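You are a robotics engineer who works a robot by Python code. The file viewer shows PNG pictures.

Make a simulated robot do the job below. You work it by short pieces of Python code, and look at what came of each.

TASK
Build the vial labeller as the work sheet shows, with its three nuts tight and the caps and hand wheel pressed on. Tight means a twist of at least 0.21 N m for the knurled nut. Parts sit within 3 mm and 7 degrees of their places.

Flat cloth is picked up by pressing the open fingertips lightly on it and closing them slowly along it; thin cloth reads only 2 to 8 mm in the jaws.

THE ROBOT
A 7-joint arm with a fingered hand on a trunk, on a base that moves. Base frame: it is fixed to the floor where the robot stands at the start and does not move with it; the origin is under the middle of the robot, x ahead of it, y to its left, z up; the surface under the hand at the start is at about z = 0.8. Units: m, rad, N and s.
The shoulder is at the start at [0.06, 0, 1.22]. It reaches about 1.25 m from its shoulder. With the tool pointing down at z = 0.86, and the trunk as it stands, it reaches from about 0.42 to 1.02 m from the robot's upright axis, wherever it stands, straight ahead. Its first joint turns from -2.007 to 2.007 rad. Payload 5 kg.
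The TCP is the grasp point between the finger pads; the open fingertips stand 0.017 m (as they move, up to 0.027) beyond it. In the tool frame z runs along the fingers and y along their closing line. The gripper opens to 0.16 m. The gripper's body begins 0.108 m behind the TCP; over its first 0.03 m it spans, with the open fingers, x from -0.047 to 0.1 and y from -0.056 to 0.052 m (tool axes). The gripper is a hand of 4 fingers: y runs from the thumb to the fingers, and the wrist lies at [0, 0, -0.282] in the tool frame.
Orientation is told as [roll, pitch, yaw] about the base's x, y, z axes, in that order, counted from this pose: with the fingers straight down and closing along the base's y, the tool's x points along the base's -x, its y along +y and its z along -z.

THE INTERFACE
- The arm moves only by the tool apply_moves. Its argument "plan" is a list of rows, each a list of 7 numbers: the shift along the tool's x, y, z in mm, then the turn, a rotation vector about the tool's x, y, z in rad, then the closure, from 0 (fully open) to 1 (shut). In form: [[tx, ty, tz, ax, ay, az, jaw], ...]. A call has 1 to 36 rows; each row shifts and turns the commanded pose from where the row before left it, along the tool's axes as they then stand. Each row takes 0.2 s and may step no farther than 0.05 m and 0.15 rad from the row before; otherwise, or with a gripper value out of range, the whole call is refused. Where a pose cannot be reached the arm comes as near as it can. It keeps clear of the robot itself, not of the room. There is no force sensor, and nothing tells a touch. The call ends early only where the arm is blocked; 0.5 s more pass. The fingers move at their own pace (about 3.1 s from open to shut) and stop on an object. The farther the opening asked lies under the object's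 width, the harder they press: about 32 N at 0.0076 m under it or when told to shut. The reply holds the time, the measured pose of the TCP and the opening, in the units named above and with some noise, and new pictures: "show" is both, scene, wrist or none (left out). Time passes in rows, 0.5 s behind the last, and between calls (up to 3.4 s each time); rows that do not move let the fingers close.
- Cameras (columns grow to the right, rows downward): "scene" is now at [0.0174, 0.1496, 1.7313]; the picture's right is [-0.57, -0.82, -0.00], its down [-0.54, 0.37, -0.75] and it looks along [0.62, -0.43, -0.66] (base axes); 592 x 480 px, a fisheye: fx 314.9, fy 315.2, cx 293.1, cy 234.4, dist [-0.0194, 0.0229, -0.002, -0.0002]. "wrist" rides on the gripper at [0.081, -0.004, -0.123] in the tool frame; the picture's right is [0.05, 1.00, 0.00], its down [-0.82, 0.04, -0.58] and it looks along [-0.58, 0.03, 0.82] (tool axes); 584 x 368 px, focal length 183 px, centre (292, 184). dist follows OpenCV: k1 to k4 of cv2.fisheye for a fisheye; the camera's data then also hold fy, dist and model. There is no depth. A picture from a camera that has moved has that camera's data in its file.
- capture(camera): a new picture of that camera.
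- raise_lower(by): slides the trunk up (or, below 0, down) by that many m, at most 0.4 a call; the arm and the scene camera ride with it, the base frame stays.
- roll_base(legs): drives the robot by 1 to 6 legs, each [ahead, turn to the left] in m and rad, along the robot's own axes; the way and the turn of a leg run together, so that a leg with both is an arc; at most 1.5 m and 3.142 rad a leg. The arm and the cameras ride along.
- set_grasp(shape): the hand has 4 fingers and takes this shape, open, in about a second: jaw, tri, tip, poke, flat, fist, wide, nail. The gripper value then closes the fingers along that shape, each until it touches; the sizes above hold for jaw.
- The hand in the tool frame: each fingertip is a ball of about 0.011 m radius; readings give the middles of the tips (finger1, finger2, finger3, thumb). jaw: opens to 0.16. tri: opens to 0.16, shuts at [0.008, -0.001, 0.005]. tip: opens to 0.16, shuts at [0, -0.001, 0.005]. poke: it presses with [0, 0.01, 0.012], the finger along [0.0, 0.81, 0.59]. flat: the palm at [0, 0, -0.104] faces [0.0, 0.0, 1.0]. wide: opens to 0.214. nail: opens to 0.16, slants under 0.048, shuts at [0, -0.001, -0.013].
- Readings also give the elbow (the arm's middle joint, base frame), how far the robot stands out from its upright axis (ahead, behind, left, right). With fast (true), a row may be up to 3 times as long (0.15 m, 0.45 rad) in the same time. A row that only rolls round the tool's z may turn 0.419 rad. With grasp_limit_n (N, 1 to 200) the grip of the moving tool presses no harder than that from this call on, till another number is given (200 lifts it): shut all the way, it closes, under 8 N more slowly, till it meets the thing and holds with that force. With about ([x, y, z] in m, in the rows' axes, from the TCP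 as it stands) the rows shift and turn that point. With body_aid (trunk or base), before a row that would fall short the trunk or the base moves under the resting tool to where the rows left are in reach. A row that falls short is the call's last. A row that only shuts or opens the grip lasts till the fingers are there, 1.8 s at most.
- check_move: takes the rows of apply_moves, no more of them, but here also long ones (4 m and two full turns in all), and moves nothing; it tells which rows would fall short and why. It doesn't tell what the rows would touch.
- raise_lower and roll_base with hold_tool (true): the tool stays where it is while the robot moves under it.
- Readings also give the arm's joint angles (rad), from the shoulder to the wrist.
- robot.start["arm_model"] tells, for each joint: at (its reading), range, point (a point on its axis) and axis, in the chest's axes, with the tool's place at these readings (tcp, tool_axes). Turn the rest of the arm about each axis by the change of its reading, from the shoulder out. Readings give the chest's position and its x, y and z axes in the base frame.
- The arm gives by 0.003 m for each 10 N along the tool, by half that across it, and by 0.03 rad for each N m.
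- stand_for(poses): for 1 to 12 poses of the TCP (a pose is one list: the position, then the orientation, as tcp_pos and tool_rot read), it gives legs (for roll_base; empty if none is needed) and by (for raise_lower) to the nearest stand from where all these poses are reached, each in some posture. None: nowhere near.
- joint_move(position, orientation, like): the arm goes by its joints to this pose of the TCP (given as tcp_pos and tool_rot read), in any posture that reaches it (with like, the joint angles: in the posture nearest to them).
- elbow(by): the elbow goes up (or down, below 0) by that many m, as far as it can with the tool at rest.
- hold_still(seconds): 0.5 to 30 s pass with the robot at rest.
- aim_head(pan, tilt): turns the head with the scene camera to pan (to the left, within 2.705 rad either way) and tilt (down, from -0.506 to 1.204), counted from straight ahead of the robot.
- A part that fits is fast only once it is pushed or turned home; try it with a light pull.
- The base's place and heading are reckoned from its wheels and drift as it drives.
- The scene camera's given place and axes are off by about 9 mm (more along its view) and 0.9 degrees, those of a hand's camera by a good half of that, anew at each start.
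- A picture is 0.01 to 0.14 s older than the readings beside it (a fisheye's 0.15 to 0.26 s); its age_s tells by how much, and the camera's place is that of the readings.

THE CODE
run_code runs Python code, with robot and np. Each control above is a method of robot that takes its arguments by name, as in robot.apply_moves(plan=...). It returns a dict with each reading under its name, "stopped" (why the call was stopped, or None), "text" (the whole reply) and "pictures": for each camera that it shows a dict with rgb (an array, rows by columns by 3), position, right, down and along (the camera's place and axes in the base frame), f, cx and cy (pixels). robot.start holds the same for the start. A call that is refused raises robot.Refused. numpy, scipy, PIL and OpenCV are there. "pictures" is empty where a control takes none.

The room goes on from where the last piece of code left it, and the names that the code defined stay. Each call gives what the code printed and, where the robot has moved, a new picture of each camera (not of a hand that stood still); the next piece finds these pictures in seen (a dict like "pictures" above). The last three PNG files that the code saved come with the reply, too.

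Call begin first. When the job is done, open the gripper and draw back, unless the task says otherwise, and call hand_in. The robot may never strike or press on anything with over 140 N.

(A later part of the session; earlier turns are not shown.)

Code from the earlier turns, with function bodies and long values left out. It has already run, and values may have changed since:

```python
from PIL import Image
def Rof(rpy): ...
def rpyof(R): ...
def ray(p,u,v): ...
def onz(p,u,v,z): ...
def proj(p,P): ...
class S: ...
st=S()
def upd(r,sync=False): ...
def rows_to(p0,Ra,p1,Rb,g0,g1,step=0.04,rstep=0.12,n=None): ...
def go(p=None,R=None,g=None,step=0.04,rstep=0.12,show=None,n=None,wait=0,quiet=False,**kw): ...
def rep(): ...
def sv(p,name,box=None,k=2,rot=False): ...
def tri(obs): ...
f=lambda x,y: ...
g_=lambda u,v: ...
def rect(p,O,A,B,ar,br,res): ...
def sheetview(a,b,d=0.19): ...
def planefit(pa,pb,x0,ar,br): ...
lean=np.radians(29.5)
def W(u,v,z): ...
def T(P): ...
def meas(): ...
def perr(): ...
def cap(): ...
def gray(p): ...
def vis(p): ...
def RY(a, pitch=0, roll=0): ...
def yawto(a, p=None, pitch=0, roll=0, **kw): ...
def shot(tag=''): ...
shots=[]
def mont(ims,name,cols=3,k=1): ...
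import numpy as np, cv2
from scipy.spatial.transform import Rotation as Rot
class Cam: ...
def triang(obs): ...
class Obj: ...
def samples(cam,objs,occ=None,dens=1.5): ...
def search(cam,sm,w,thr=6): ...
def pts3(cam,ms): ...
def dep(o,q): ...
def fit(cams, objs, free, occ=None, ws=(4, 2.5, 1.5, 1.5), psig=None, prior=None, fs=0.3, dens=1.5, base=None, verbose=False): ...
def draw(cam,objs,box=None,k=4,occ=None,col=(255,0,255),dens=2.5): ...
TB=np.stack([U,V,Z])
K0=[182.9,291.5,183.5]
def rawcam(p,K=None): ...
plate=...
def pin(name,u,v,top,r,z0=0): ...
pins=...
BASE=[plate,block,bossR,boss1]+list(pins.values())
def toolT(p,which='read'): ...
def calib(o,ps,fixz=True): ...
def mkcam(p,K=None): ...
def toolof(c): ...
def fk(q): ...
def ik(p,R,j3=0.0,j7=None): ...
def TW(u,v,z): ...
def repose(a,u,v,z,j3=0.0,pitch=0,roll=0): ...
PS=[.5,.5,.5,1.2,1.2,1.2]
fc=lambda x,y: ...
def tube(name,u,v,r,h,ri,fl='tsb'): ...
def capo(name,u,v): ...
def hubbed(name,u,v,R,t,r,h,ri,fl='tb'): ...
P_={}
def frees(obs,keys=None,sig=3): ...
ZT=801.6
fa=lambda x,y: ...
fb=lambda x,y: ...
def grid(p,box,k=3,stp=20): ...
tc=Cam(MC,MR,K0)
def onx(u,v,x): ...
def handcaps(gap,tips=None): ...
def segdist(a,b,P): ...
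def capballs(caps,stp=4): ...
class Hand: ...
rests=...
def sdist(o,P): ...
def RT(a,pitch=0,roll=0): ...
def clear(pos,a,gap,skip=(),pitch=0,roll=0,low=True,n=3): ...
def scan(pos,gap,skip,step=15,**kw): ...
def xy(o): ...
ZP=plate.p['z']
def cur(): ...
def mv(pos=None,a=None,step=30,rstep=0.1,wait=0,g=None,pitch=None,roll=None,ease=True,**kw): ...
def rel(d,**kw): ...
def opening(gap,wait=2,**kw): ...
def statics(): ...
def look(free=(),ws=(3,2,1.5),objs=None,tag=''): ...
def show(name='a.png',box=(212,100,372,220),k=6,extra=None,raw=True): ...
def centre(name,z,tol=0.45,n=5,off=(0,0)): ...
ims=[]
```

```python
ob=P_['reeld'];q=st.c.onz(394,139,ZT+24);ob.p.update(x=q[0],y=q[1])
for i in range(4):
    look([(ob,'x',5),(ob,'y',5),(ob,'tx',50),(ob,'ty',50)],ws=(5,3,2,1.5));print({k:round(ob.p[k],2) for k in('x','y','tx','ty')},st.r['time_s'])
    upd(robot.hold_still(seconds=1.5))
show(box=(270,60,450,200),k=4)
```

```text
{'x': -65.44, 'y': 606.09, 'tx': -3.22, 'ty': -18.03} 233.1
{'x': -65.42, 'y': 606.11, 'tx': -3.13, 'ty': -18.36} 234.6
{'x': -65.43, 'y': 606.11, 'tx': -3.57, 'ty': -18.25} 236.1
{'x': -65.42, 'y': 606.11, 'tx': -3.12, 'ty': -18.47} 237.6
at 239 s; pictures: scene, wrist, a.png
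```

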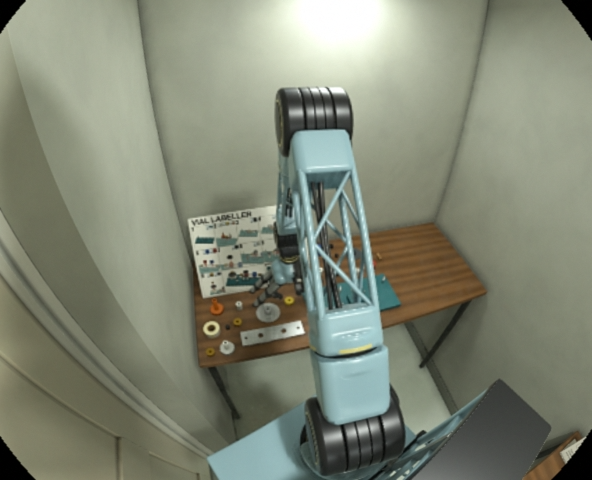

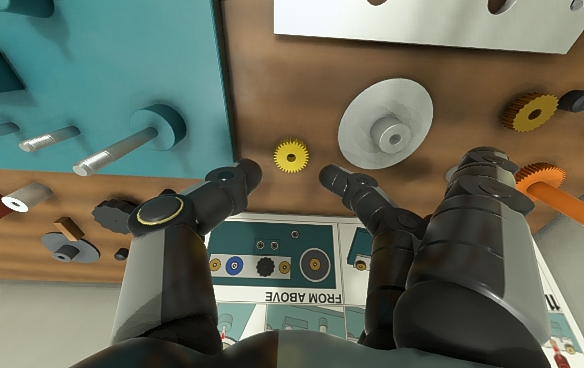

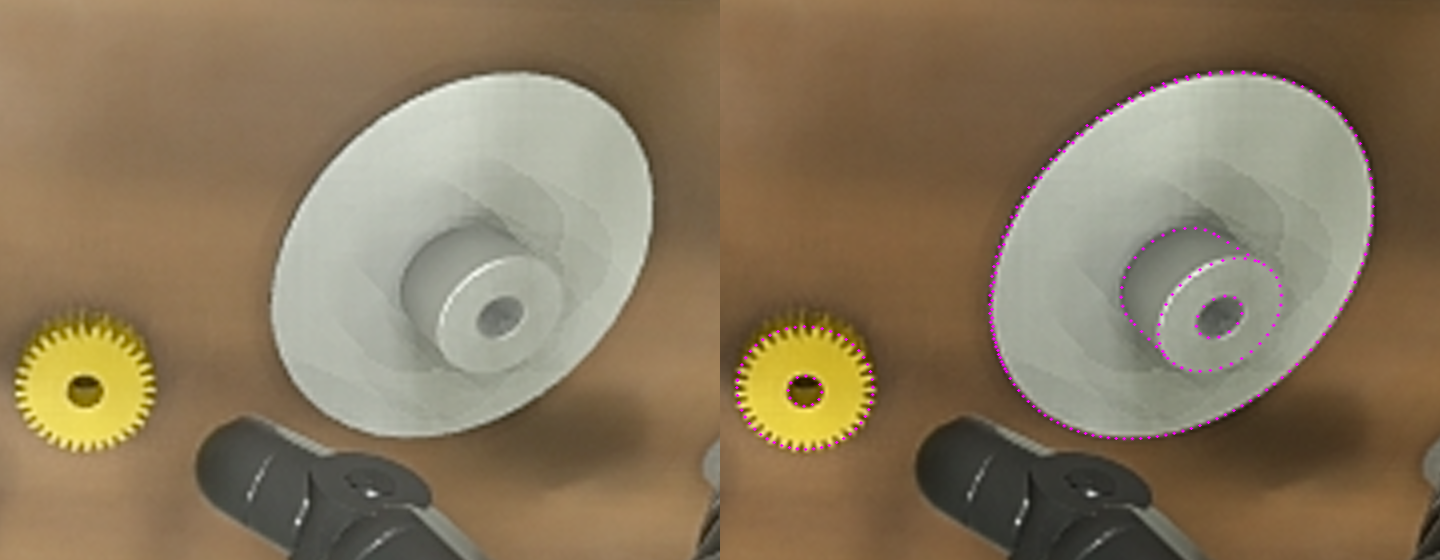

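```python
ob.p.update(tx=0,ty=0)
def setpose(o,R,t):
    ax=R[:,2];rv=np.cross([0,0,1.],ax);s_=np.linalg.norm(rv);rv=rv/s_*np.arcsin(min(1,s_)) if s_>1e-9 else rv*0
    Rz=Rot.from_rotvec(rv).as_matrix().T@R
    o.p.update(x=t[0],y=t[1],z=t[2],tx=rv[0]*1000,ty=rv[1]*1000,yaw=np.arctan2(Rz[1,0],Rz[0,0])*1000)
def heldat(c):
    t,R=toolof(c);o=st.held.copy();setpose(o,R@st.hR,t+R@st.ht);return o
def attach(o):
    R,t=o.pose();st.held=o;st.hR=st.Rt.T@R;st.ht=st.Rt.T@(t-st.t)
def track(zs=0.3,ts=30,ws=(3,2,1.5),xs=2,quiet=False,ys=None):
    # fit held part in the last picture; parametrised about its grip point
    o=heldat(st.c);R,t=o.pose();piv=st.t+st.Rt@np.array([0,0,5.]);hz=float((piv-t)@R[:,2])
    par=Obj('piv',[]);setpose(par,R,t+hz*R[:,2]);ch=st.held.copy(x=0,y=0,z=-hz,tx=0,ty=0,yaw=0);ch.parent=par
    fr=[(par,'x',xs),(par,'y',xs),(par,'z',zs),(par,'tx',ts),(par,'ty',ts)]+([(par,'yaw',ys)] if ys else [])
    f=fit([st.c],[ch],fr,occ=[ch,st.hand]+statics(),ws=ws,dens=1.0);R,t=ch.pose();setpose(o,R,t);st.hobj=o
    st.hR=st.Rt.T@R;st.ht=st.Rt.T@(t-st.t)
    if not quiet: print(' held: base',t.round(2),'tilt',np.round([o.p['tx'],o.p['ty']]),'in tool',st.ht.round(2),'ax',(st.hR[:2,2]*1000).round(),'n',f['n'],'med',round(f['med'],2),'sd',f['sd'].round(2),'gap',st.r['finger_gap'])
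    return o
print(clear([*xy(P_['yellow']),819.3],0,46,['yellow']))
rel([0,0,-24],step=8,wait=1);centre('yellow',826,tol=0.7)
rel([0,0,-6.5],step=4,wait=1);centre('yellow',819.5,tol=0.45)
show('a.png',k=4.5)
r=mv(g=1.0,wait=4,grasp_limit_n=8);print(r['finger_gap'],r['fingertips'])
look([(P_['yellow'],'x',2),(P_['yellow'],'y',2)]);attach(P_['yellow']);track();show('b.png',k=4.5)
```

```text
[('reeld', -4.3), ('plate', 5.0), ('reel', 28.7)]
 centre err [ 0.34  0.63 -1.35] D [ 0.3 -0.7  0.2  0.2  0.8  0.6] n 1120 part [ 19.07 635.6 ]
 centre err [-0.09 -0.3   0.09] D [ 0.8 -0.2 -0.2  1.3  1.1  1. ] n 1103 part [ 19.19 635.65]
 centre err [-0.18 -0.52 -0.05] D [ 0.3 -0.4 -0.   0.1  0.4  0.8] n 1098 part [ 19.13 635.66]
 centre err [0.06 0.38 0.07] D [ 0.8 -0.7  0.2  1.1  1.   0.1] n 1096 part [ 19.11 635.61]
0.0254 [[0.0301, 0.0977, 0.0029], [0.0003, 0.0206, 0.0061], [-0.0299, 0.0976, 0.0033], [-0.0002, -0.026, 0.0037]]
 held: base [ 20.45 636.11 801.71] tilt [28. 14.] in tool [-0.92 -1.48 17.91] ax [ 30. -16.] n 122 med 0.29 sd [ 0.1   0.17  0.29  8.85 14.07] gap 0.0254
at 246 s; pictures: scene, wrist, a.png, b.png
```

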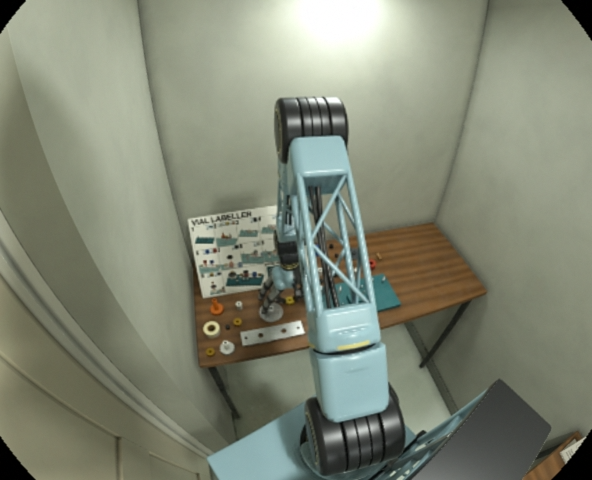

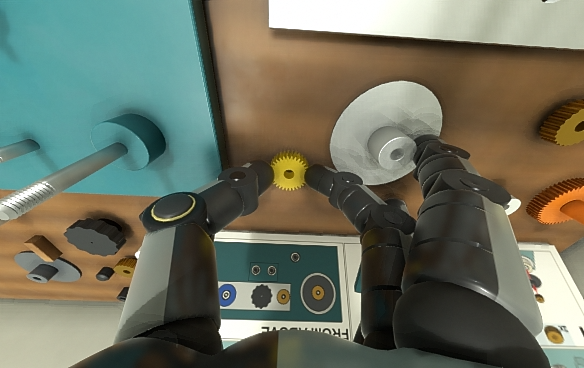

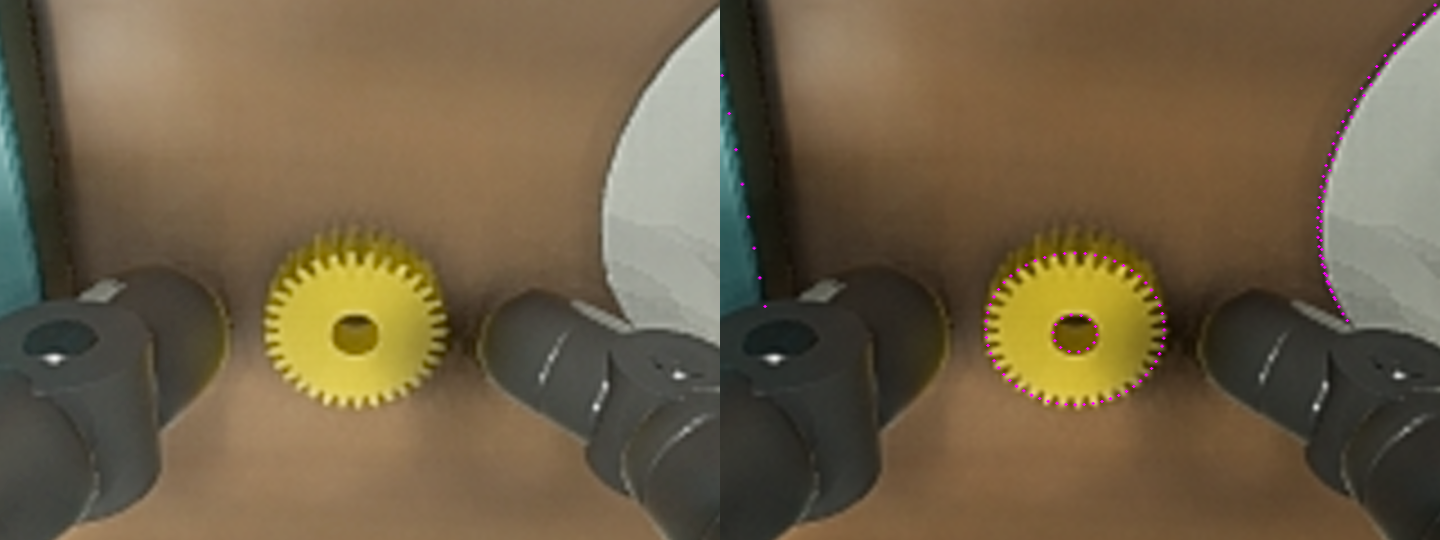

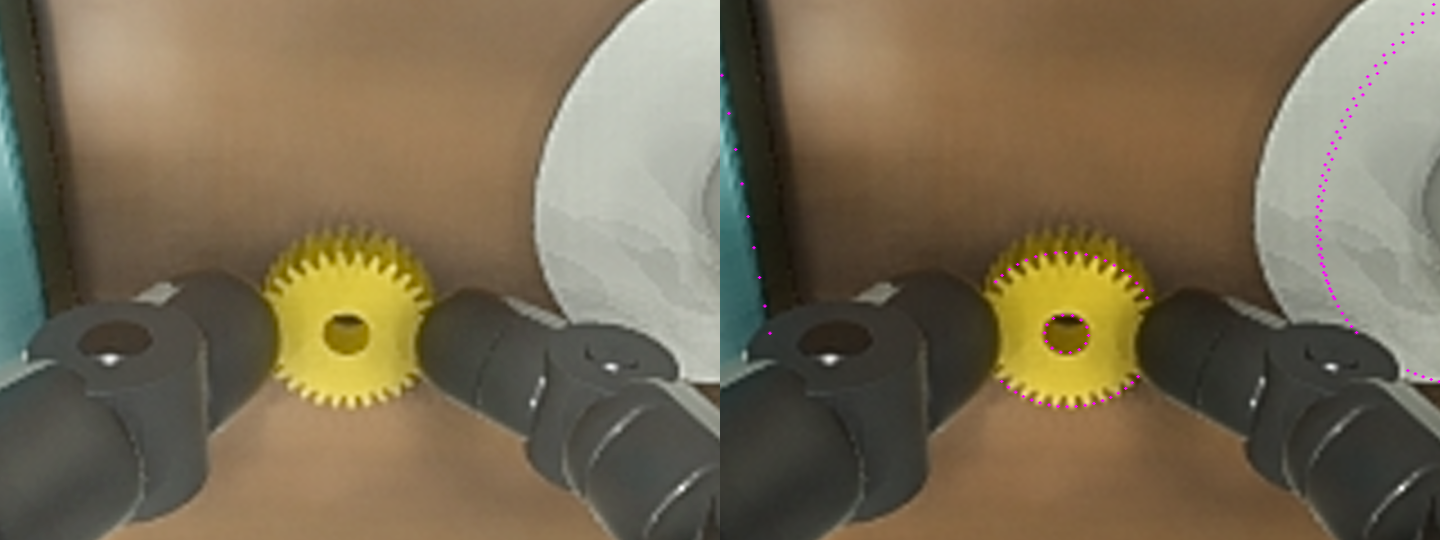

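```python
rel([0,0,12],step=4,wait=1);look();track()
rel([0,0,50],step=12,wait=2)
ob=P_['reeld'];ob.p['x']+=11;look([(ob,'x',5),(ob,'y',5)],ws=(5,3,2,1.5));track();print(ob.p,st.r['fingertips'])
show('a.png',box=(232,120,352,220),k=6)
```

```text
held: base [ 19.06 636.24 813.32] tilt [15. 22.] in tool [-0.77 -0.76 17.91] ax [ 17. -25.] n 60 med 0.54 sd [ 0.17  0.2   0.3  13.41 23.92] gap 0.0178
 held: base [ 19.1  635.28 862.2 ] tilt [13. 32.] in tool [-0.65 -0.52 17.88] ax [ 15. -34.] n 60 med 0.57 sd [ 0.16  0.21  0.3  14.25 24.5 ] gap 0.018
{'x': -51.06840670232796, 'y': 606.0162828864555, 'z': 801.6, 'tx': 0, 'ty': 0, 'yaw': 0.0, 'R': 42.22928566655696, 't': 2.5, 'r': 12.249338136373945, 'h': 24, 'ri': 4.565958127795051} [[0.0299, 0.0937, 0.0045], [0.0001, 0.0122, 0.0043], [-0.0295, 0.0958, 0.004], [-0.0002, -0.0199, 0.0033]]
at 249 s; pictures: scene, wrist, a.png
```

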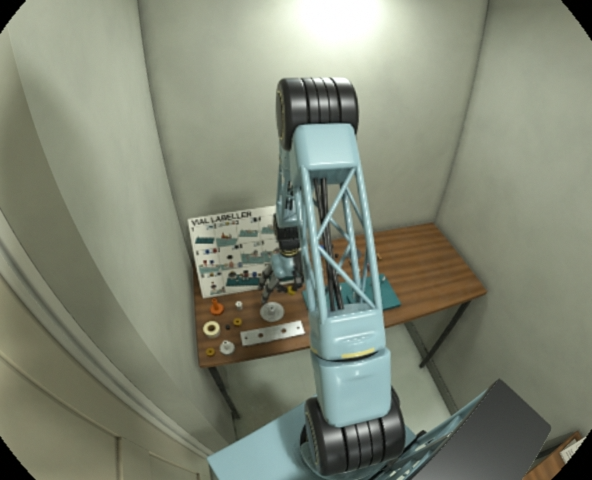

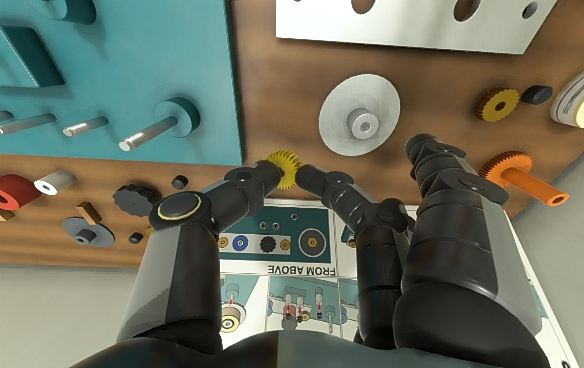

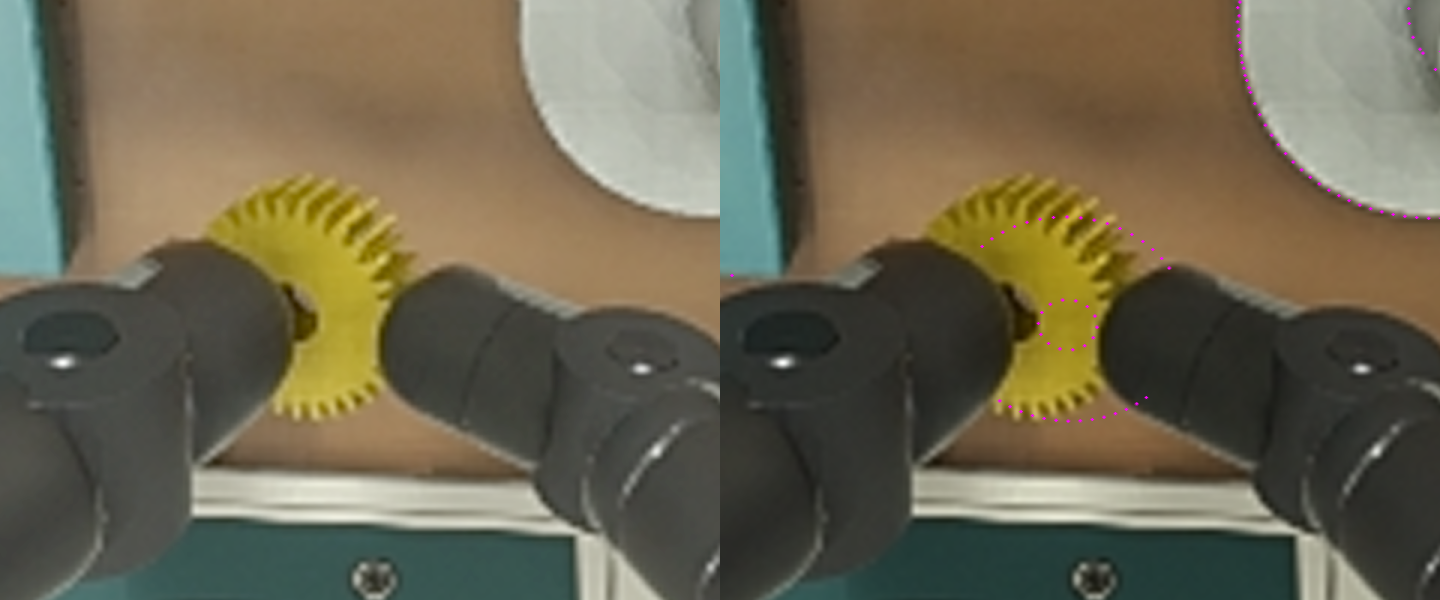

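```python
best=[]
for ang in (25,35,45,55):
    for dz in (6,10,14):
        Rr=Rot.from_euler('x',ang,degrees=True).as_matrix()@np.diag([1,-1,-1.])
        for Rr in (Rr,Rot.from_euler('x',-ang,degrees=True).as_matrix()@np.diag([1,-1,-1.])):
            if Rr[1,2]>0: continue
            d=tc.ray(281.5,172);top=tc.C+d*(dz-tc.C[2])/d[2]
            st.hR=Rr;st.ht=top-9.5*Rr[:,2];o=track(zs=3,ts=200,quiet=True)
            low=st.ht[2]+15.5*np.hypot(*st.hR[:2,2]);print(ang,dz,st.ht.round(1),np.degrees(np.arccos(-st.hR[2,2])).round(),round(low,1))
show('a.png',box=(232,120,352,220),k=6)
```

```text
25 6 [ 0.4 -4.3 16.6] 28.0 23.9
25 10 [ 0.  -4.4 17.9] 28.0 25.2
25 14 [-0.4 -4.6 19. ] 27.0 25.9
35 6 [ 1.2 -3.7 15.9] 32.0 24.1
35 10 [ 0.9 -3.7 16.9] 33.0 25.3
35 14 [ 0.3 -3.9 18.1] 33.0 26.5
45 6 [ 1.8 -2.8 14.8] 38.0 24.5
45 10 [ 0.6 -3.2 17. ] 37.0 26.4
45 14 [-0.4 -3.  18.8] 38.0 28.4
55 6 [ 2.1 -0.8 13.7] 49.0 25.3
55 10 [-2.  -1.5 19.6] 46.0 30.7
55 14 [-4.2 -1.6 23. ] 45.0 33.9
at 249 s; pictures: a.png
```

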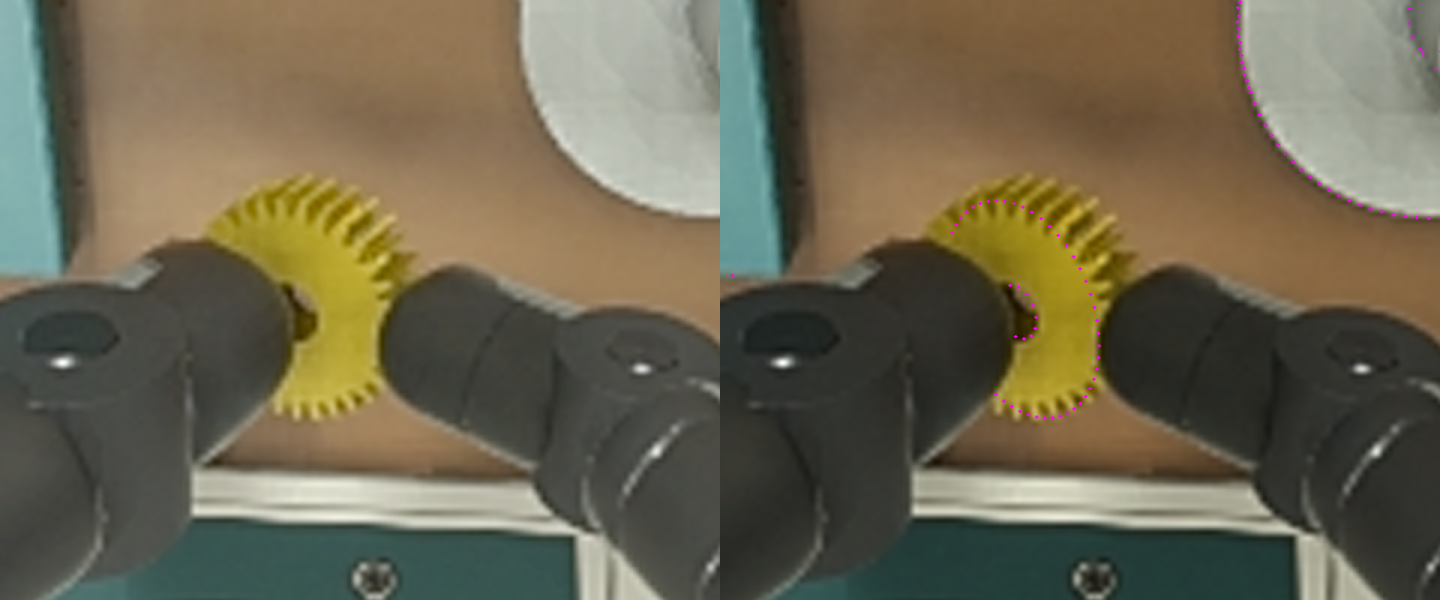

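```python
mv([22,606,880],step=10);mv([22,606,840],step=8);mv([22,606,828],step=2,wait=1)
for gp in (22,26,30,34,40,48): opening(gp,wait=0)
st.held=None;mv([22,606,860],step=10,wait=2)
ob=P_['yellow'];ob.p.update(x=22,y=606)
look([(ob,'x',5),(ob,'y',5)],ws=(8,5,3,2,1.5));print(ob.p);show(k=4.5)
```

```text
{'x': 21.53870728787766, 'y': 606.6052141858231, 'z': 801.6, 'tx': 0.0, 'ty': 0.0, 'yaw': 0.0, 'r': 16.590491575871997, 'h': 9.476294048088683, 'ri': 4.100278244962736}
at 261 s; pictures: scene, wrist, a.png
```

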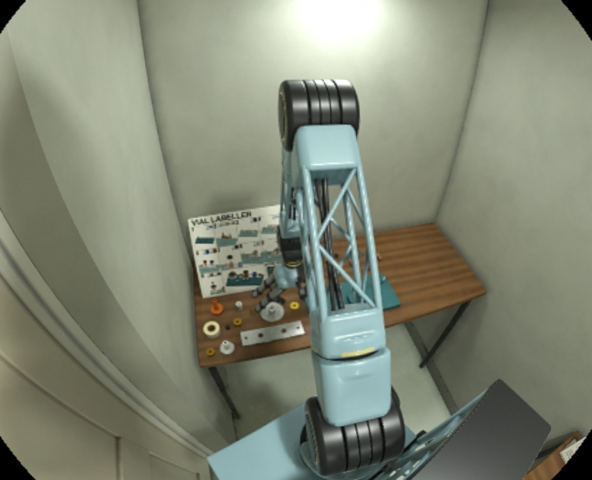

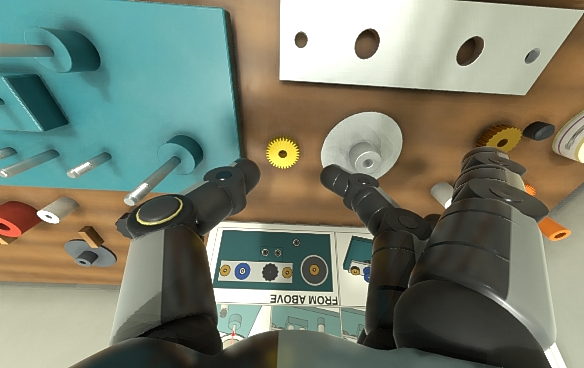

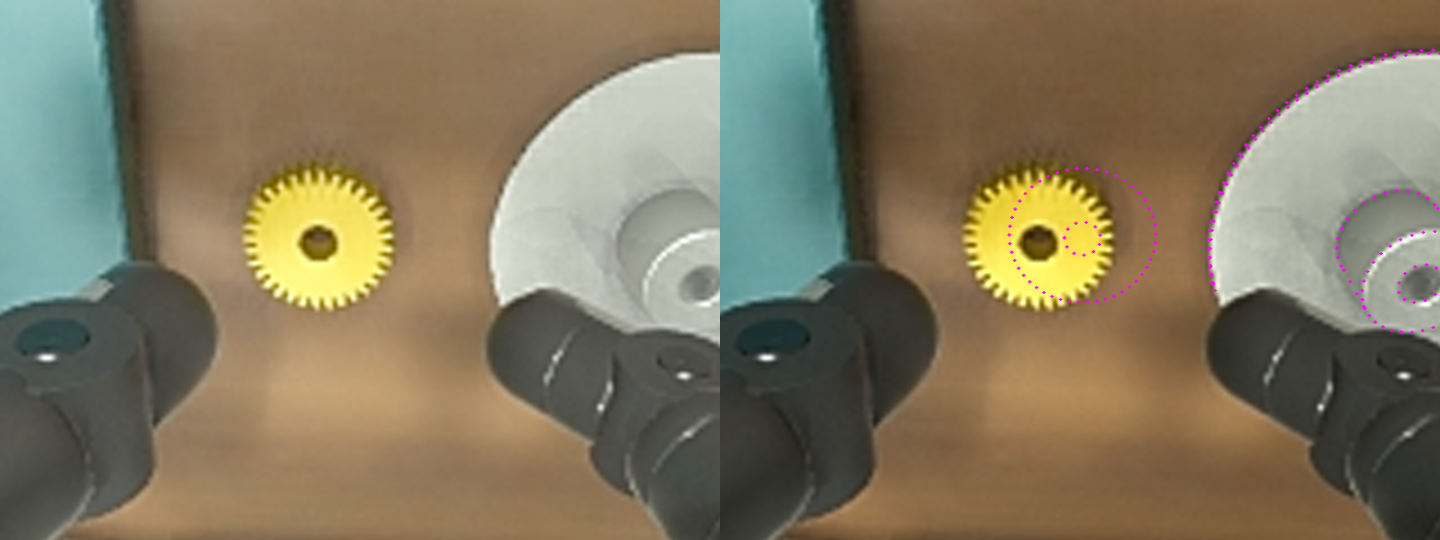

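```python
q=st.c.onz(282.5,153.5,ZT+9.5);ob.p.update(x=q[0],y=q[1]);look([(ob,'x',5),(ob,'y',5)]);print(xy(ob))
mv([0,560,960]);opening(160,grasp_limit_n=8);upd(robot.set_grasp(shape='nail'));st.g=0
fim=[]
for gap in (48,40,28,14):
    opening(gap,wait=3); p=shot('nail'); fim.append(p); print(p['gap'],p['tips'])
mont([grid(p,(160,140,400,270),3.3) for p in fim],'a.png',2)
```

```text
[ 31.5516 608.2876]
0.0485 [[0.03, 0.1221, -0.0121], [0.0002, 0.035, -0.0126], [-0.0299, 0.1235, -0.0141], [0.0003, -0.0361, -0.0132]]
0.0397 [[0.0299, 0.1241, -0.0151], [-0.0004, 0.0309, -0.0108], [-0.0307, 0.121, -0.0118], [0.0002, -0.0322, -0.0136]]
0.0282 [[0.0305, 0.1219, -0.013], [-0.0003, 0.0244, -0.0115], [-0.0301, 0.1246, -0.0136], [0.0006, -0.0274, -0.0136]]
0.0144 [[0.0294, 0.1226, -0.0117], [-0.0004, 0.0174, -0.013], [-0.0302, 0.1249, -0.0148], [0.0001, -0.0196, -0.0141]]
at 274 s; pictures: scene, wrist, a.png
```

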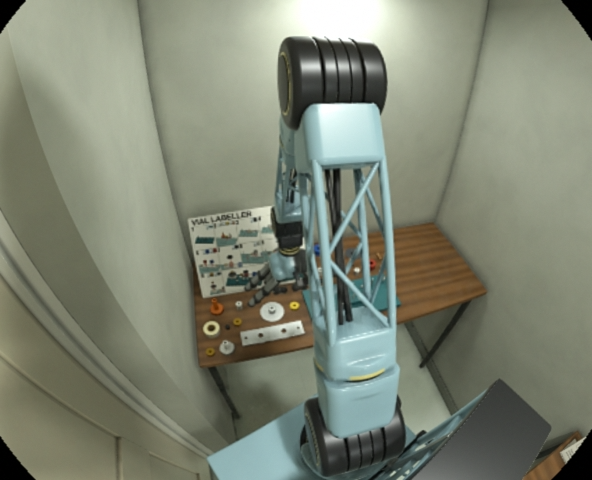

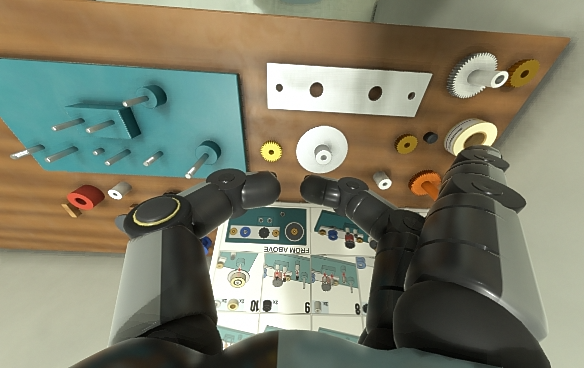

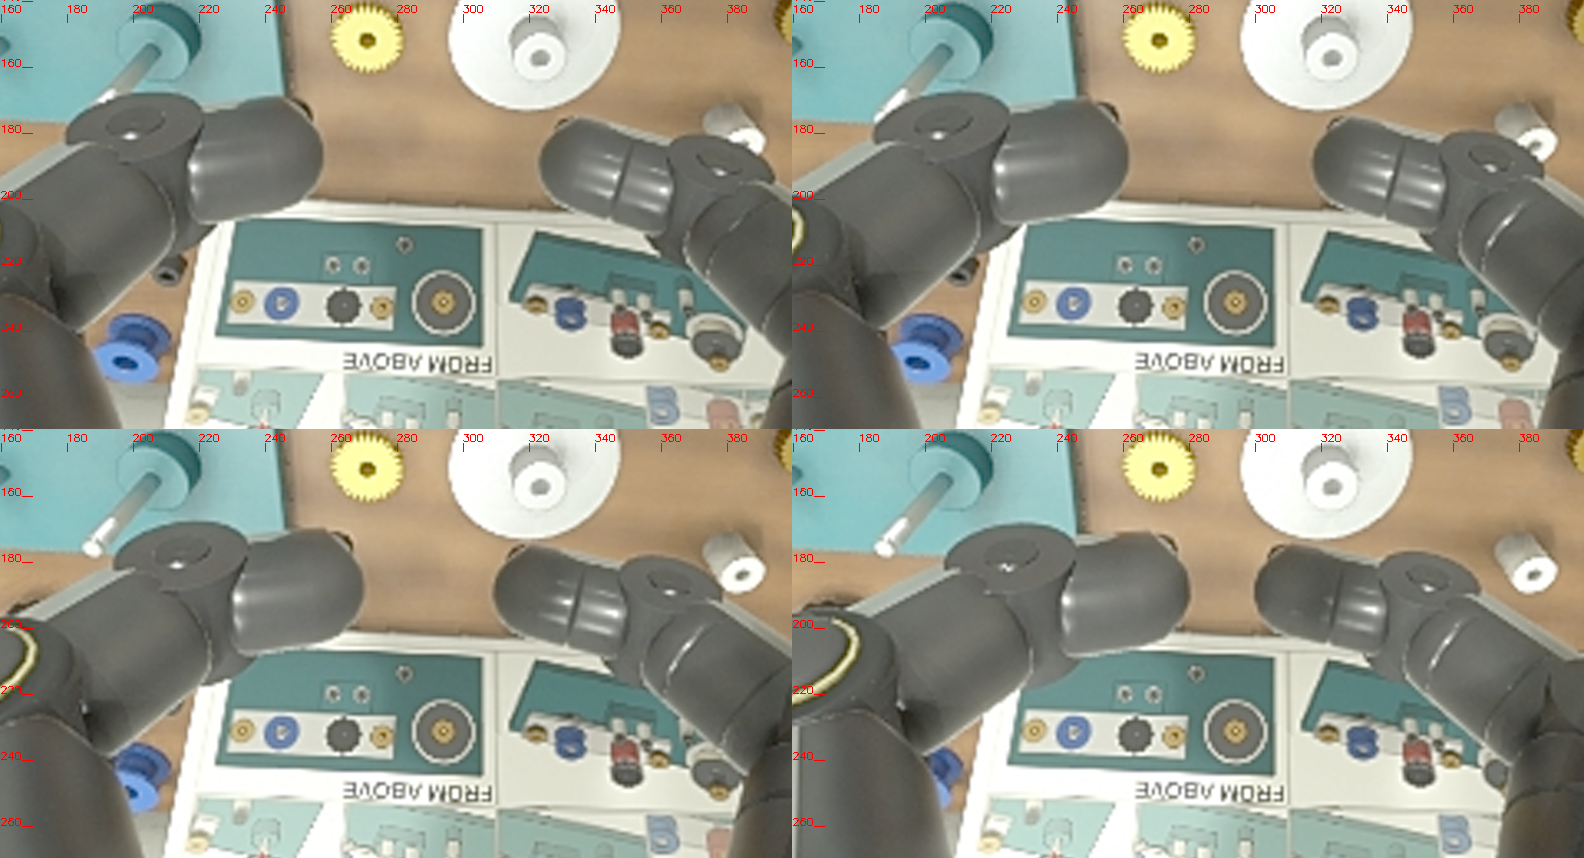

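```python
f=lambda x,y,i:((x-792*(i%2))/3.3+160-.35,(y-429*(i//2))/3.3+140-.35)
JN={}
for i,(gp,tn,fn,td,fd) in enumerate([(48,(308,108),(558,122),(135,124),(718,160)),(40,(1113,108),(1332,122),(942,121),(1490,156)),(28,(350,539),(513,551),(183,551),(670,580)),(14,(1177,541),(1274,550),(1010,556),(1428,574))]):
    print(gp,'thumb nail',[onx(*f(*tn,i),x).round(1) for x in(3,6)],'finger nail',[onx(*f(*fn,i),x).round(1) for x in(3,6)],'DIP',onx(*f(*td,i),14).round(1),onx(*f(*fd,i),12).round(1))
Image.fromarray(np.clip((draw(Cam([0,0,0],np.eye(3),K0,fim[2]['rgb']),[],(240,160,340,215),14)/255.)**0.55*255,0,255).astype(np.uint8)).save('a.png')
```

```text
48 thumb nail [array([  3. , -30. ,   2.3]), array([  6. , -29. ,  -2.5])] finger nail [array([ 3. , 30.5,  1.2]), array([ 6. , 29.2, -3.5])] DIP [ 14.  -58.1 -23.8] [ 12.   57.1 -24.3]
40 thumb nail [array([  3. , -26.9,   2.6]), array([  6. , -26. ,  -2.2])] finger nail [array([ 3. , 26.1,  0.8]), array([ 6. , 25. , -3.9])] DIP [ 14.  -55.7 -22.6] [ 12.   53.4 -23.3]
28 thumb nail [array([  3. , -19.9,   2.3]), array([  6. , -19.3,  -2.5])] finger nail [array([ 3. , 19.5,  0.3]), array([ 6. , 18.6, -4.4])] DIP [ 14.  -49.4 -22.4] [ 12.   48.1 -21.9]
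14 thumb nail [array([  3. , -11.4,   2.1]), array([  6. , -11.1,  -2.7])] finger nail [array([ 3. , 12. ,  0.1]), array([ 6. , 11.4, -4.6])] DIP [ 14.  -42.2 -23.6] [ 12.   41.5 -20.3]
at 274 s; pictures: a.png
```

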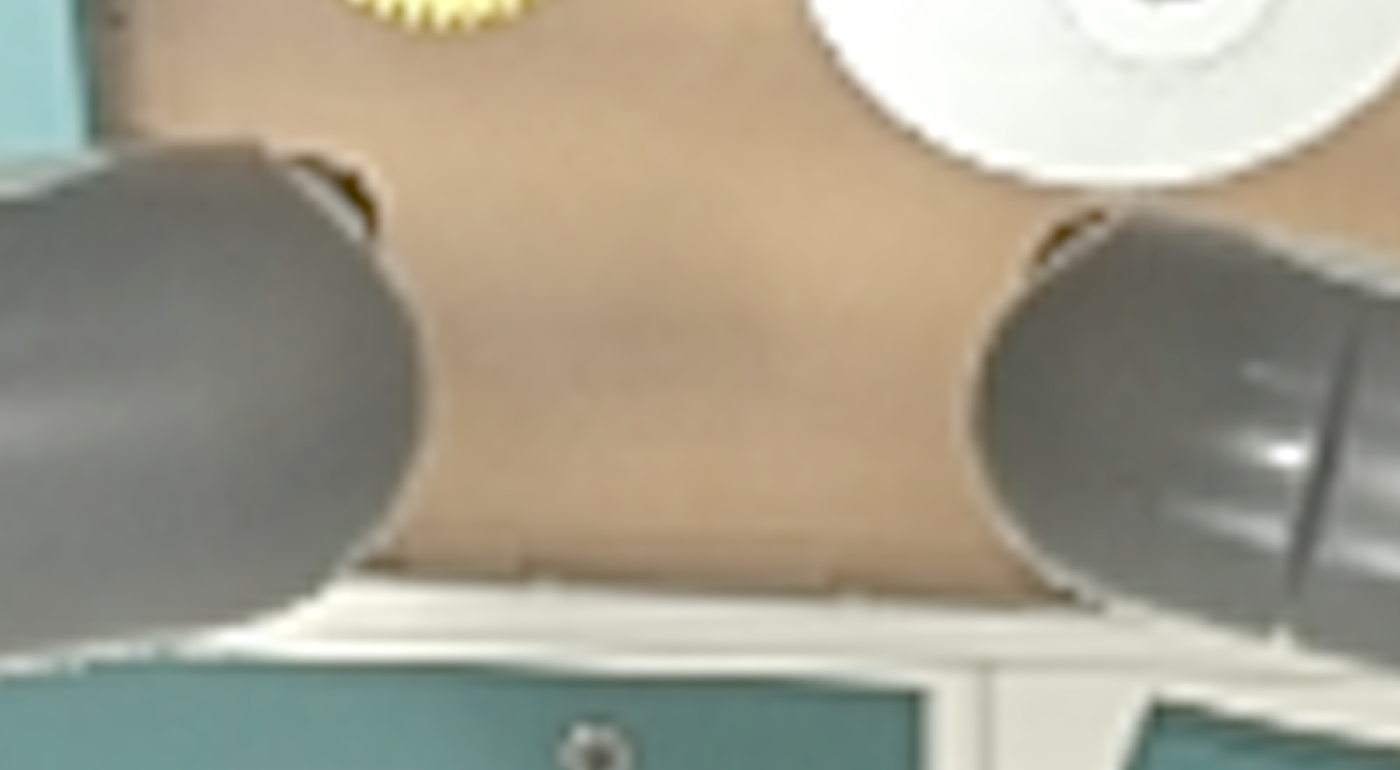

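```python
st.shape='nail'
_hc=handcaps
def handcaps(gap,tips=None,shape=None):
    caps=_hc(gap,tips)
    if (shape or st.shape)=='nail' and gap<56:
        P=lambda y,z:np.array([0,y,z],float);h=gap/2
        tt,ft,td,fd,tp,fp=P(-h-12.2,-13.3),P(h+10.6,-11.8),P(-h-35,-23),P(h+33.7,-22.5),P(-51-h*.5,-58),P(46+h*.6,-58)
        caps[:10]=[(tt,td,12.7),(td,td,15),(td,tp,13.5),(tp,tp,20),(tp,P(-40,-120),17),(ft,fd,11),(fd,fd,13.5),(fd,fp,12),(fp,fp,17),(fp,P(40,-110),14)]
    return caps
def clear(pos,a,gap,skip=(),pitch=0,roll=0,low=True,n=3,shape=None):
    caps=handcaps(gap,shape=shape)[:10]+[(np.array([x,124,-14.]),np.array([x,40,-110.]),11.5) for x in(30,-30)]
    if low: caps+=[(np.array([x,y,z]),np.array([x,y-25,z-50.]),11) for x in(30,-30) for y,z in((108,-2.),(95,4.))]
    caps+=[(np.array([x,y,-125.]),np.array([x,y,-300.]),25) for x in(-25,25) for y in(-30,30)]+[(np.array([50,0,-130.]),np.array([85,0,-130.]),22)]
    B=capballs(caps);P=B[:,:3]@RT(a,pitch,roll).T+np.array(pos);r=B[:,3];out={}
    for o in BASE+list(P_.values())+rests:
        if o.name not in skip: out[o.name]=(sdist(o,P)-r).min()
    out['wall']=(P[:,0]+340-r).min();out['back']=(930-P[:,1]-r).min()
    e=np.stack([P[:,0]-131,-((P[:,1]-718)*np.cos(lean)-(P[:,2]-802)*np.sin(lean)),P[:,2]-1075],1)
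    out['sheet']=(np.linalg.norm(np.maximum(e,0),axis=1)+np.minimum(e.max(1),0)-r).min()
    return [(k,round(float(v),1)) for k,v in sorted(out.items(),key=lambda kv:kv[1])[:n]]
def scan(pos,gap,skip,step=10,mn=0,**kw):
    print(' '.join(f'{a}:{c[0][0]}/{c[0][1]:.0f}' for a in range(-270,90,step) for c in [clear(pos,a,gap,skip,**kw)] if c[0][1]>mn))
Y=xy(P_['yellow'])
for low in(True,False):
    print('tip',low);scan([*Y,817.5],42,['yellow'],shape='tip',low=low,mn=-3)
    print('nail',low);scan([*Y,801.6],42,['yellow'],shape='nail',low=low,mn=-3)
```

```text
tip True
-50:sheet/-1 -40:reeld/-2 -30:reeld/-2
nail True

tip False
-270:bridge/12 -260:plate/6 -250:plate/2 -240:plate/2 -230:plate/2 -220:plate/1 -210:plate/-3 -150:plate/-3 -140:plate/1 -130:sheet/-1 -50:sheet/-1 -40:plate/2 -30:plate/-1 30:plate/-1 40:plate/2 50:plate/7 60:plate/12 70:bridge/12 80:bridge/12
nail False
at 274 s; pictures: none, as the robot has not moved
```

```python
def shape(sh):
    upd(robot.set_grasp(shape=sh));st.g=0;st.shape=sh
mv([0,560,980]);opening(160);shape('tip');opening(44)
print(ik(TW(*Y,830),RY(70))[0]);repose(70,20,600,960)
mv([*Y,850],wait=1);centre('yellow',850,tol=1)
rel([0,0,-26],step=8,wait=1);centre('yellow',824,tol=0.6)
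rel([0,0,-6.5],step=3,wait=2);look([(ob,'x',2),(ob,'y',2)]);print(st.t,cur(),st.r['fingertips'])
for gp in (34,30,26):
    r=opening(gp,wait=3,grasp_limit_n=4);print(gp,r['finger_gap'],r['fingertips'])
look([(ob,'x',2),(ob,'y',2)]);attach(ob);track();show('a.png',box=(232,120,352,220),k=6)
```

```text
[ 0.456   0.7843  0.      2.0722  0.0006  0.2853 -2.889 ]
repose None [0.468, 0.534, 0.038, 2.117, -0.038, 0.494, -2.829] elbow [0.01 0.35 1.63] (array([ 0.01, -0.84, -0.5 ]), array([ 3.4,  2.4, -2.7]))
 centre err [-1.13 -0.36 -1.17] D [ 0.9 -0.5 -0.1 -0.3 -0.3 -0.2] n 1059 part [ 31.28 608.23]
 centre err [-0.04 -0.58  0.46] D [-0.1  0.7 -0.1  0.7 -1.6 -0.1] n 1056 part [ 31.17 608.24]
 centre err [-0.64 -0.1   1.52] D [-0.5 -0.8  0.2  1.  -2.  -0. ] n 1014 part [ 31.02 608.07]
 centre err [ 0.69  0.66 -0.51] D [ 0.1  0.4 -0.1  1.2 -2.2 -0.1] n 1026 part [ 31.11 608.32]
 centre err [-0.57  0.01 -0.34] D [ 0.4  0.2  0.3  1.7 -1.   0.2] n 1029 part [ 31.11 608.34]
[ 31.2323 608.4904 818.7867] [ 30.5804 608.4675 817.3652] [[0.0299, 0.1228, -0.0121], [-0.0003, 0.0332, 0.006], [-0.0303, 0.1241, -0.0132], [0.0001, -0.0351, 0.0044]]
34 0.032 [[0.03, 0.1236, -0.0138], [0.0001, 0.0255, 0.0059], [-0.0305, 0.124, -0.0148], [-0.0001, -0.0293, 0.0037]]
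30 0.0301 [[0.0298, 0.1204, -0.0109], [-0.0003, 0.0242, 0.0059], [-0.0304, 0.1202, -0.011], [0.0001, -0.0274, 0.004]]
26 0.029 [[0.0305, 0.1074, -0.0008], [0.0004, 0.0235, 0.0058], [-0.0306, 0.1068, -0.002], [0.0001, -0.0274, 0.004]]
 held: base [ 31.75 609.96 801.74] tilt [ 5. 19.] in tool [ 0.32 -1.11 16.8 ] ax [21. -7.] n 138 med 0.33 sd [ 0.16  0.1   0.29 13.15  9.22] gap 0.029
at 296 s; pictures: scene, wrist, a.png
```

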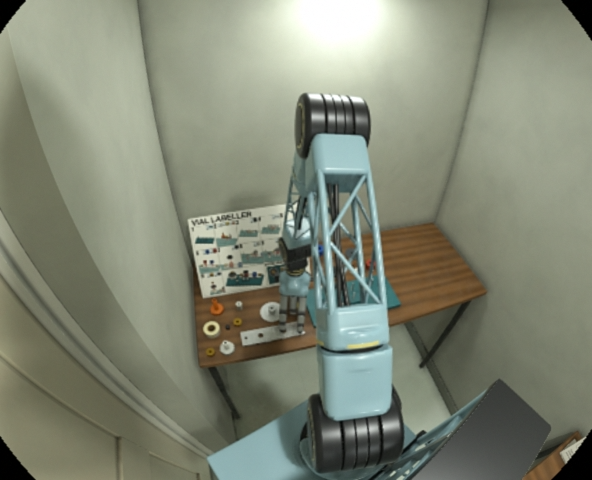

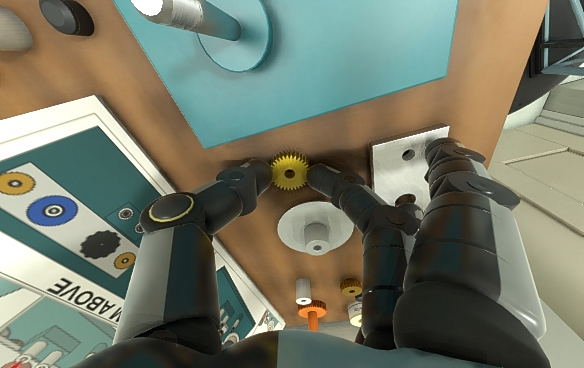

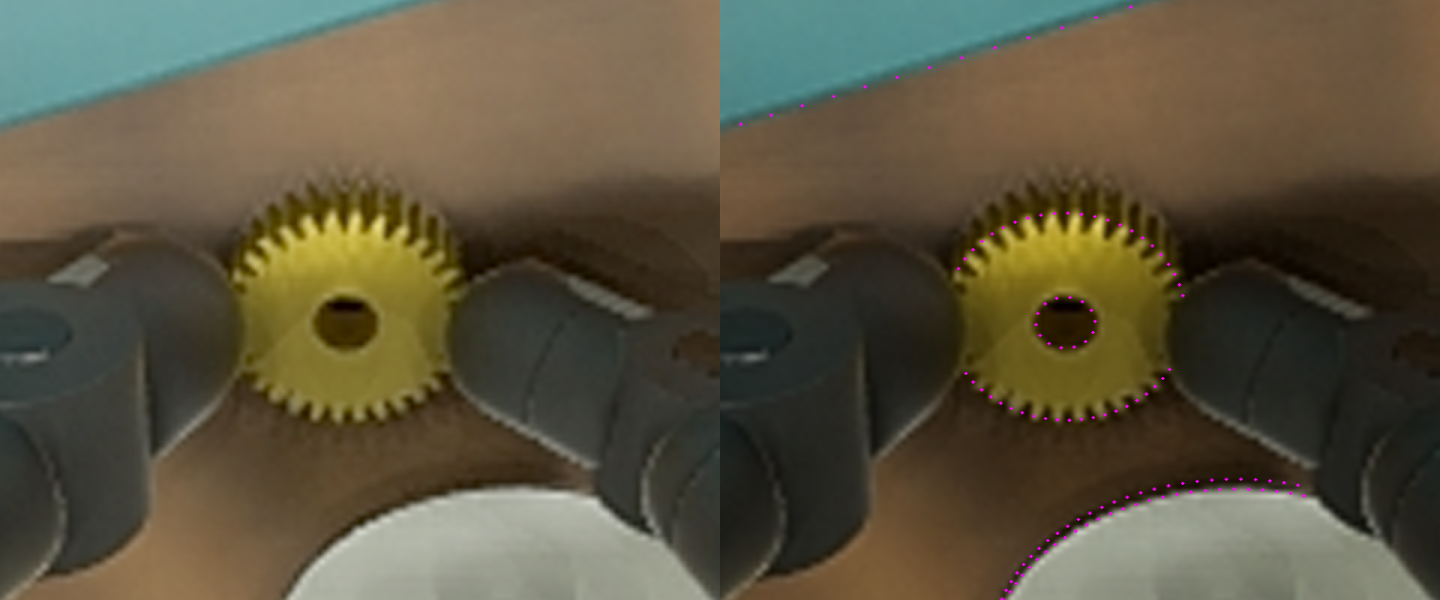

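```python
rel([0,0,5],step=2,wait=1);look();track(zs=1)
for i in range(4):
    upd(robot.hold_still(seconds=2));look();track(zs=1);print(st.t[2],st.r['fingertips'][1],st.r['fingertips'][3])
show('a.png',box=(232,120,352,220),k=6)
```

```text
held: base [ 33.08 610.48 806.81] tilt [13. 11.] in tool [ 0.86 -1.   16.14] ax [17.  6.] n 132 med 0.26 sd [ 0.37  0.14  0.69 12.79 12.9 ] gap 0.0286
 held: base [ 33.5  610.37 807.31] tilt [11.  4.] in tool [ 1.34 -1.01 15.49] ax [9. 8.] n 137 med 0.25 sd [ 0.36  0.13  0.66 12.79 12.55] gap 0.0286
822.7950541924118 [0.0004, 0.0235, 0.0058] [0.0007, -0.026, 0.0041]
 held: base [ 33.81 610.23 807.73] tilt [ 4. -2.] in tool [ 1.68 -0.98 15.05] ax [1. 3.] n 139 med 0.25 sd [ 0.36  0.13  0.65 12.54 12.26] gap 0.0286
822.7824876311705 [0.0004, 0.0235, 0.0058] [0.0007, -0.026, 0.0041]
 held: base [ 33.99 610.22 808.02] tilt [  4. -10.] in tool [ 1.86 -1.04 14.77] ax [-6.  6.] n 140 med 0.27 sd [ 0.37  0.14  0.67 12.35 12.45] gap 0.0286
822.7860393885263 [0.0004, 0.0235, 0.0058] [0.0007, -0.026, 0.0041]
 held: base [ 34.19 610.18 808.24] tilt [  8. -15.] in tool [ 2.05 -1.07 14.54] ax [-10.  11.] n 140 med 0.27 sd [ 0.37  0.13  0.65 12.08 12.1 ] gap 0.0286
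822.7791613813233 [0.0004, 0.0235, 0.0058] [0.0007, -0.026, 0.0041]
at 305 s; pictures: scene, wrist, a.png
```

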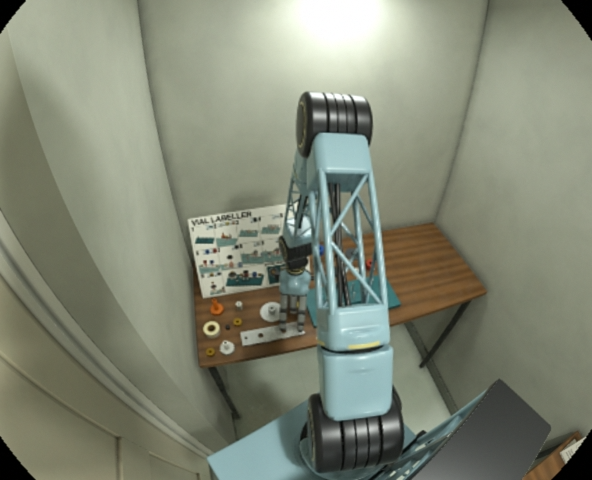

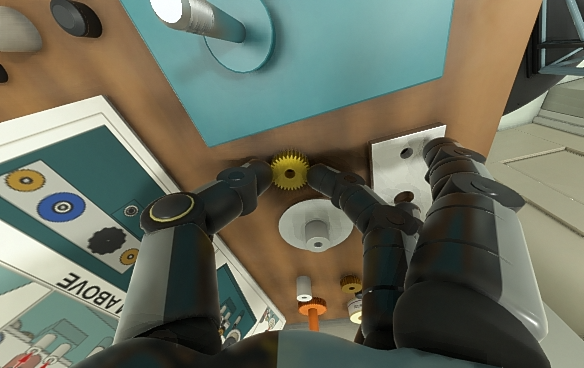

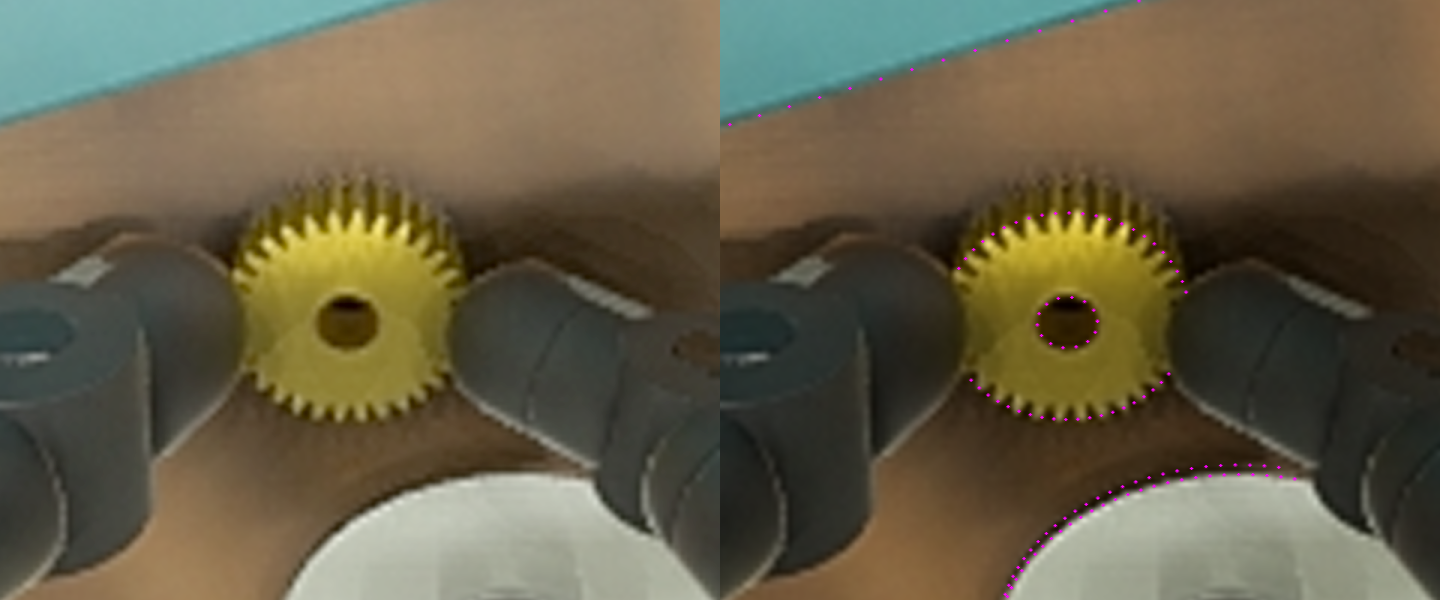

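```python
st.ht=np.array([0.3,-1.1,16.9]);st.hR=np.diag([1.,-1,-1])
def gapof(): return st.r['finger_gap']*1000
def herr(tx,zb):
    o=st.hobj;b=o.pose()[1];return np.array([tx[0]-b[0],tx[1]-b[1],zb-b[2]])
def align(tx,zb,tol=0.35,n=8,ztol=1.0,**kw):
    for i in range(n):
        look();track(quiet=True,**{'zs':0.05,**kw});e=herr(tx,zb);o=st.hobj
        print(' align err',e.round(2),'tilt',np.round([o.p['tx'],o.p['ty']]),'in tool',st.ht.round(2),'gap',gapof(),'D',st.fit['D'][0].round(1))
        if (np.hypot(*e[:2])<tol and abs(e[2])<ztol) or i==n-1: return e
        rel(np.clip(e*(0.95 if np.abs(e).max()>1.5 else 0.7),-6,6),wait=2,step=5)
rel([0,0,30],step=8);mv([*cur()[:2],935],step=15);look();track(zs=0.05)
PY=xy(pins['pY']);print(PY)
mv([*PY,935],a=-45,step=15,rstep=0.1);print(st.r['joint angles'])
mv([*PY,ZP+11+17+12],step=12,wait=2)
align(PY,ZP+11+12,tol=0.8);show('a.png',box=(232,110,352,210),k=6)
print(clear([*PY,ZP+18],-45,30,['yellow','plate']))
```

```text
held: base [ 31.88 609.45 919.57] tilt [ 10. -18.] in tool [ 0.77 -1.07 16.9 ] ax [-14.  14.] n 122 med 0.46 sd [ 0.08  0.09  0.05 16.13  9.95] gap 0.0286
[294.1924 615.9871]
[0.642, 0.714, -0.297, 1.866, 0.332, 0.611, -1.574]
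 align err [-1.81  1.9  -0.66] tilt [-16. -30.] in tool [ 0.43 -1.5  16.89] gap 29.0 D [-0.8 -0.3  0.8 -1.2  0.6 -0.8]
 align err [ 0.16 -0.44 -0.41] tilt [ -3. -25.] in tool [ 0.32 -1.29 16.89] gap 29.0 D [ 0.2  0.6  0.3 -1.3 -0.1 -0.4]
[('wheel', 3.4), ('pW', 10.7), ('pY', 11.0)]
at 317 s; pictures: scene, wrist, a.png
```

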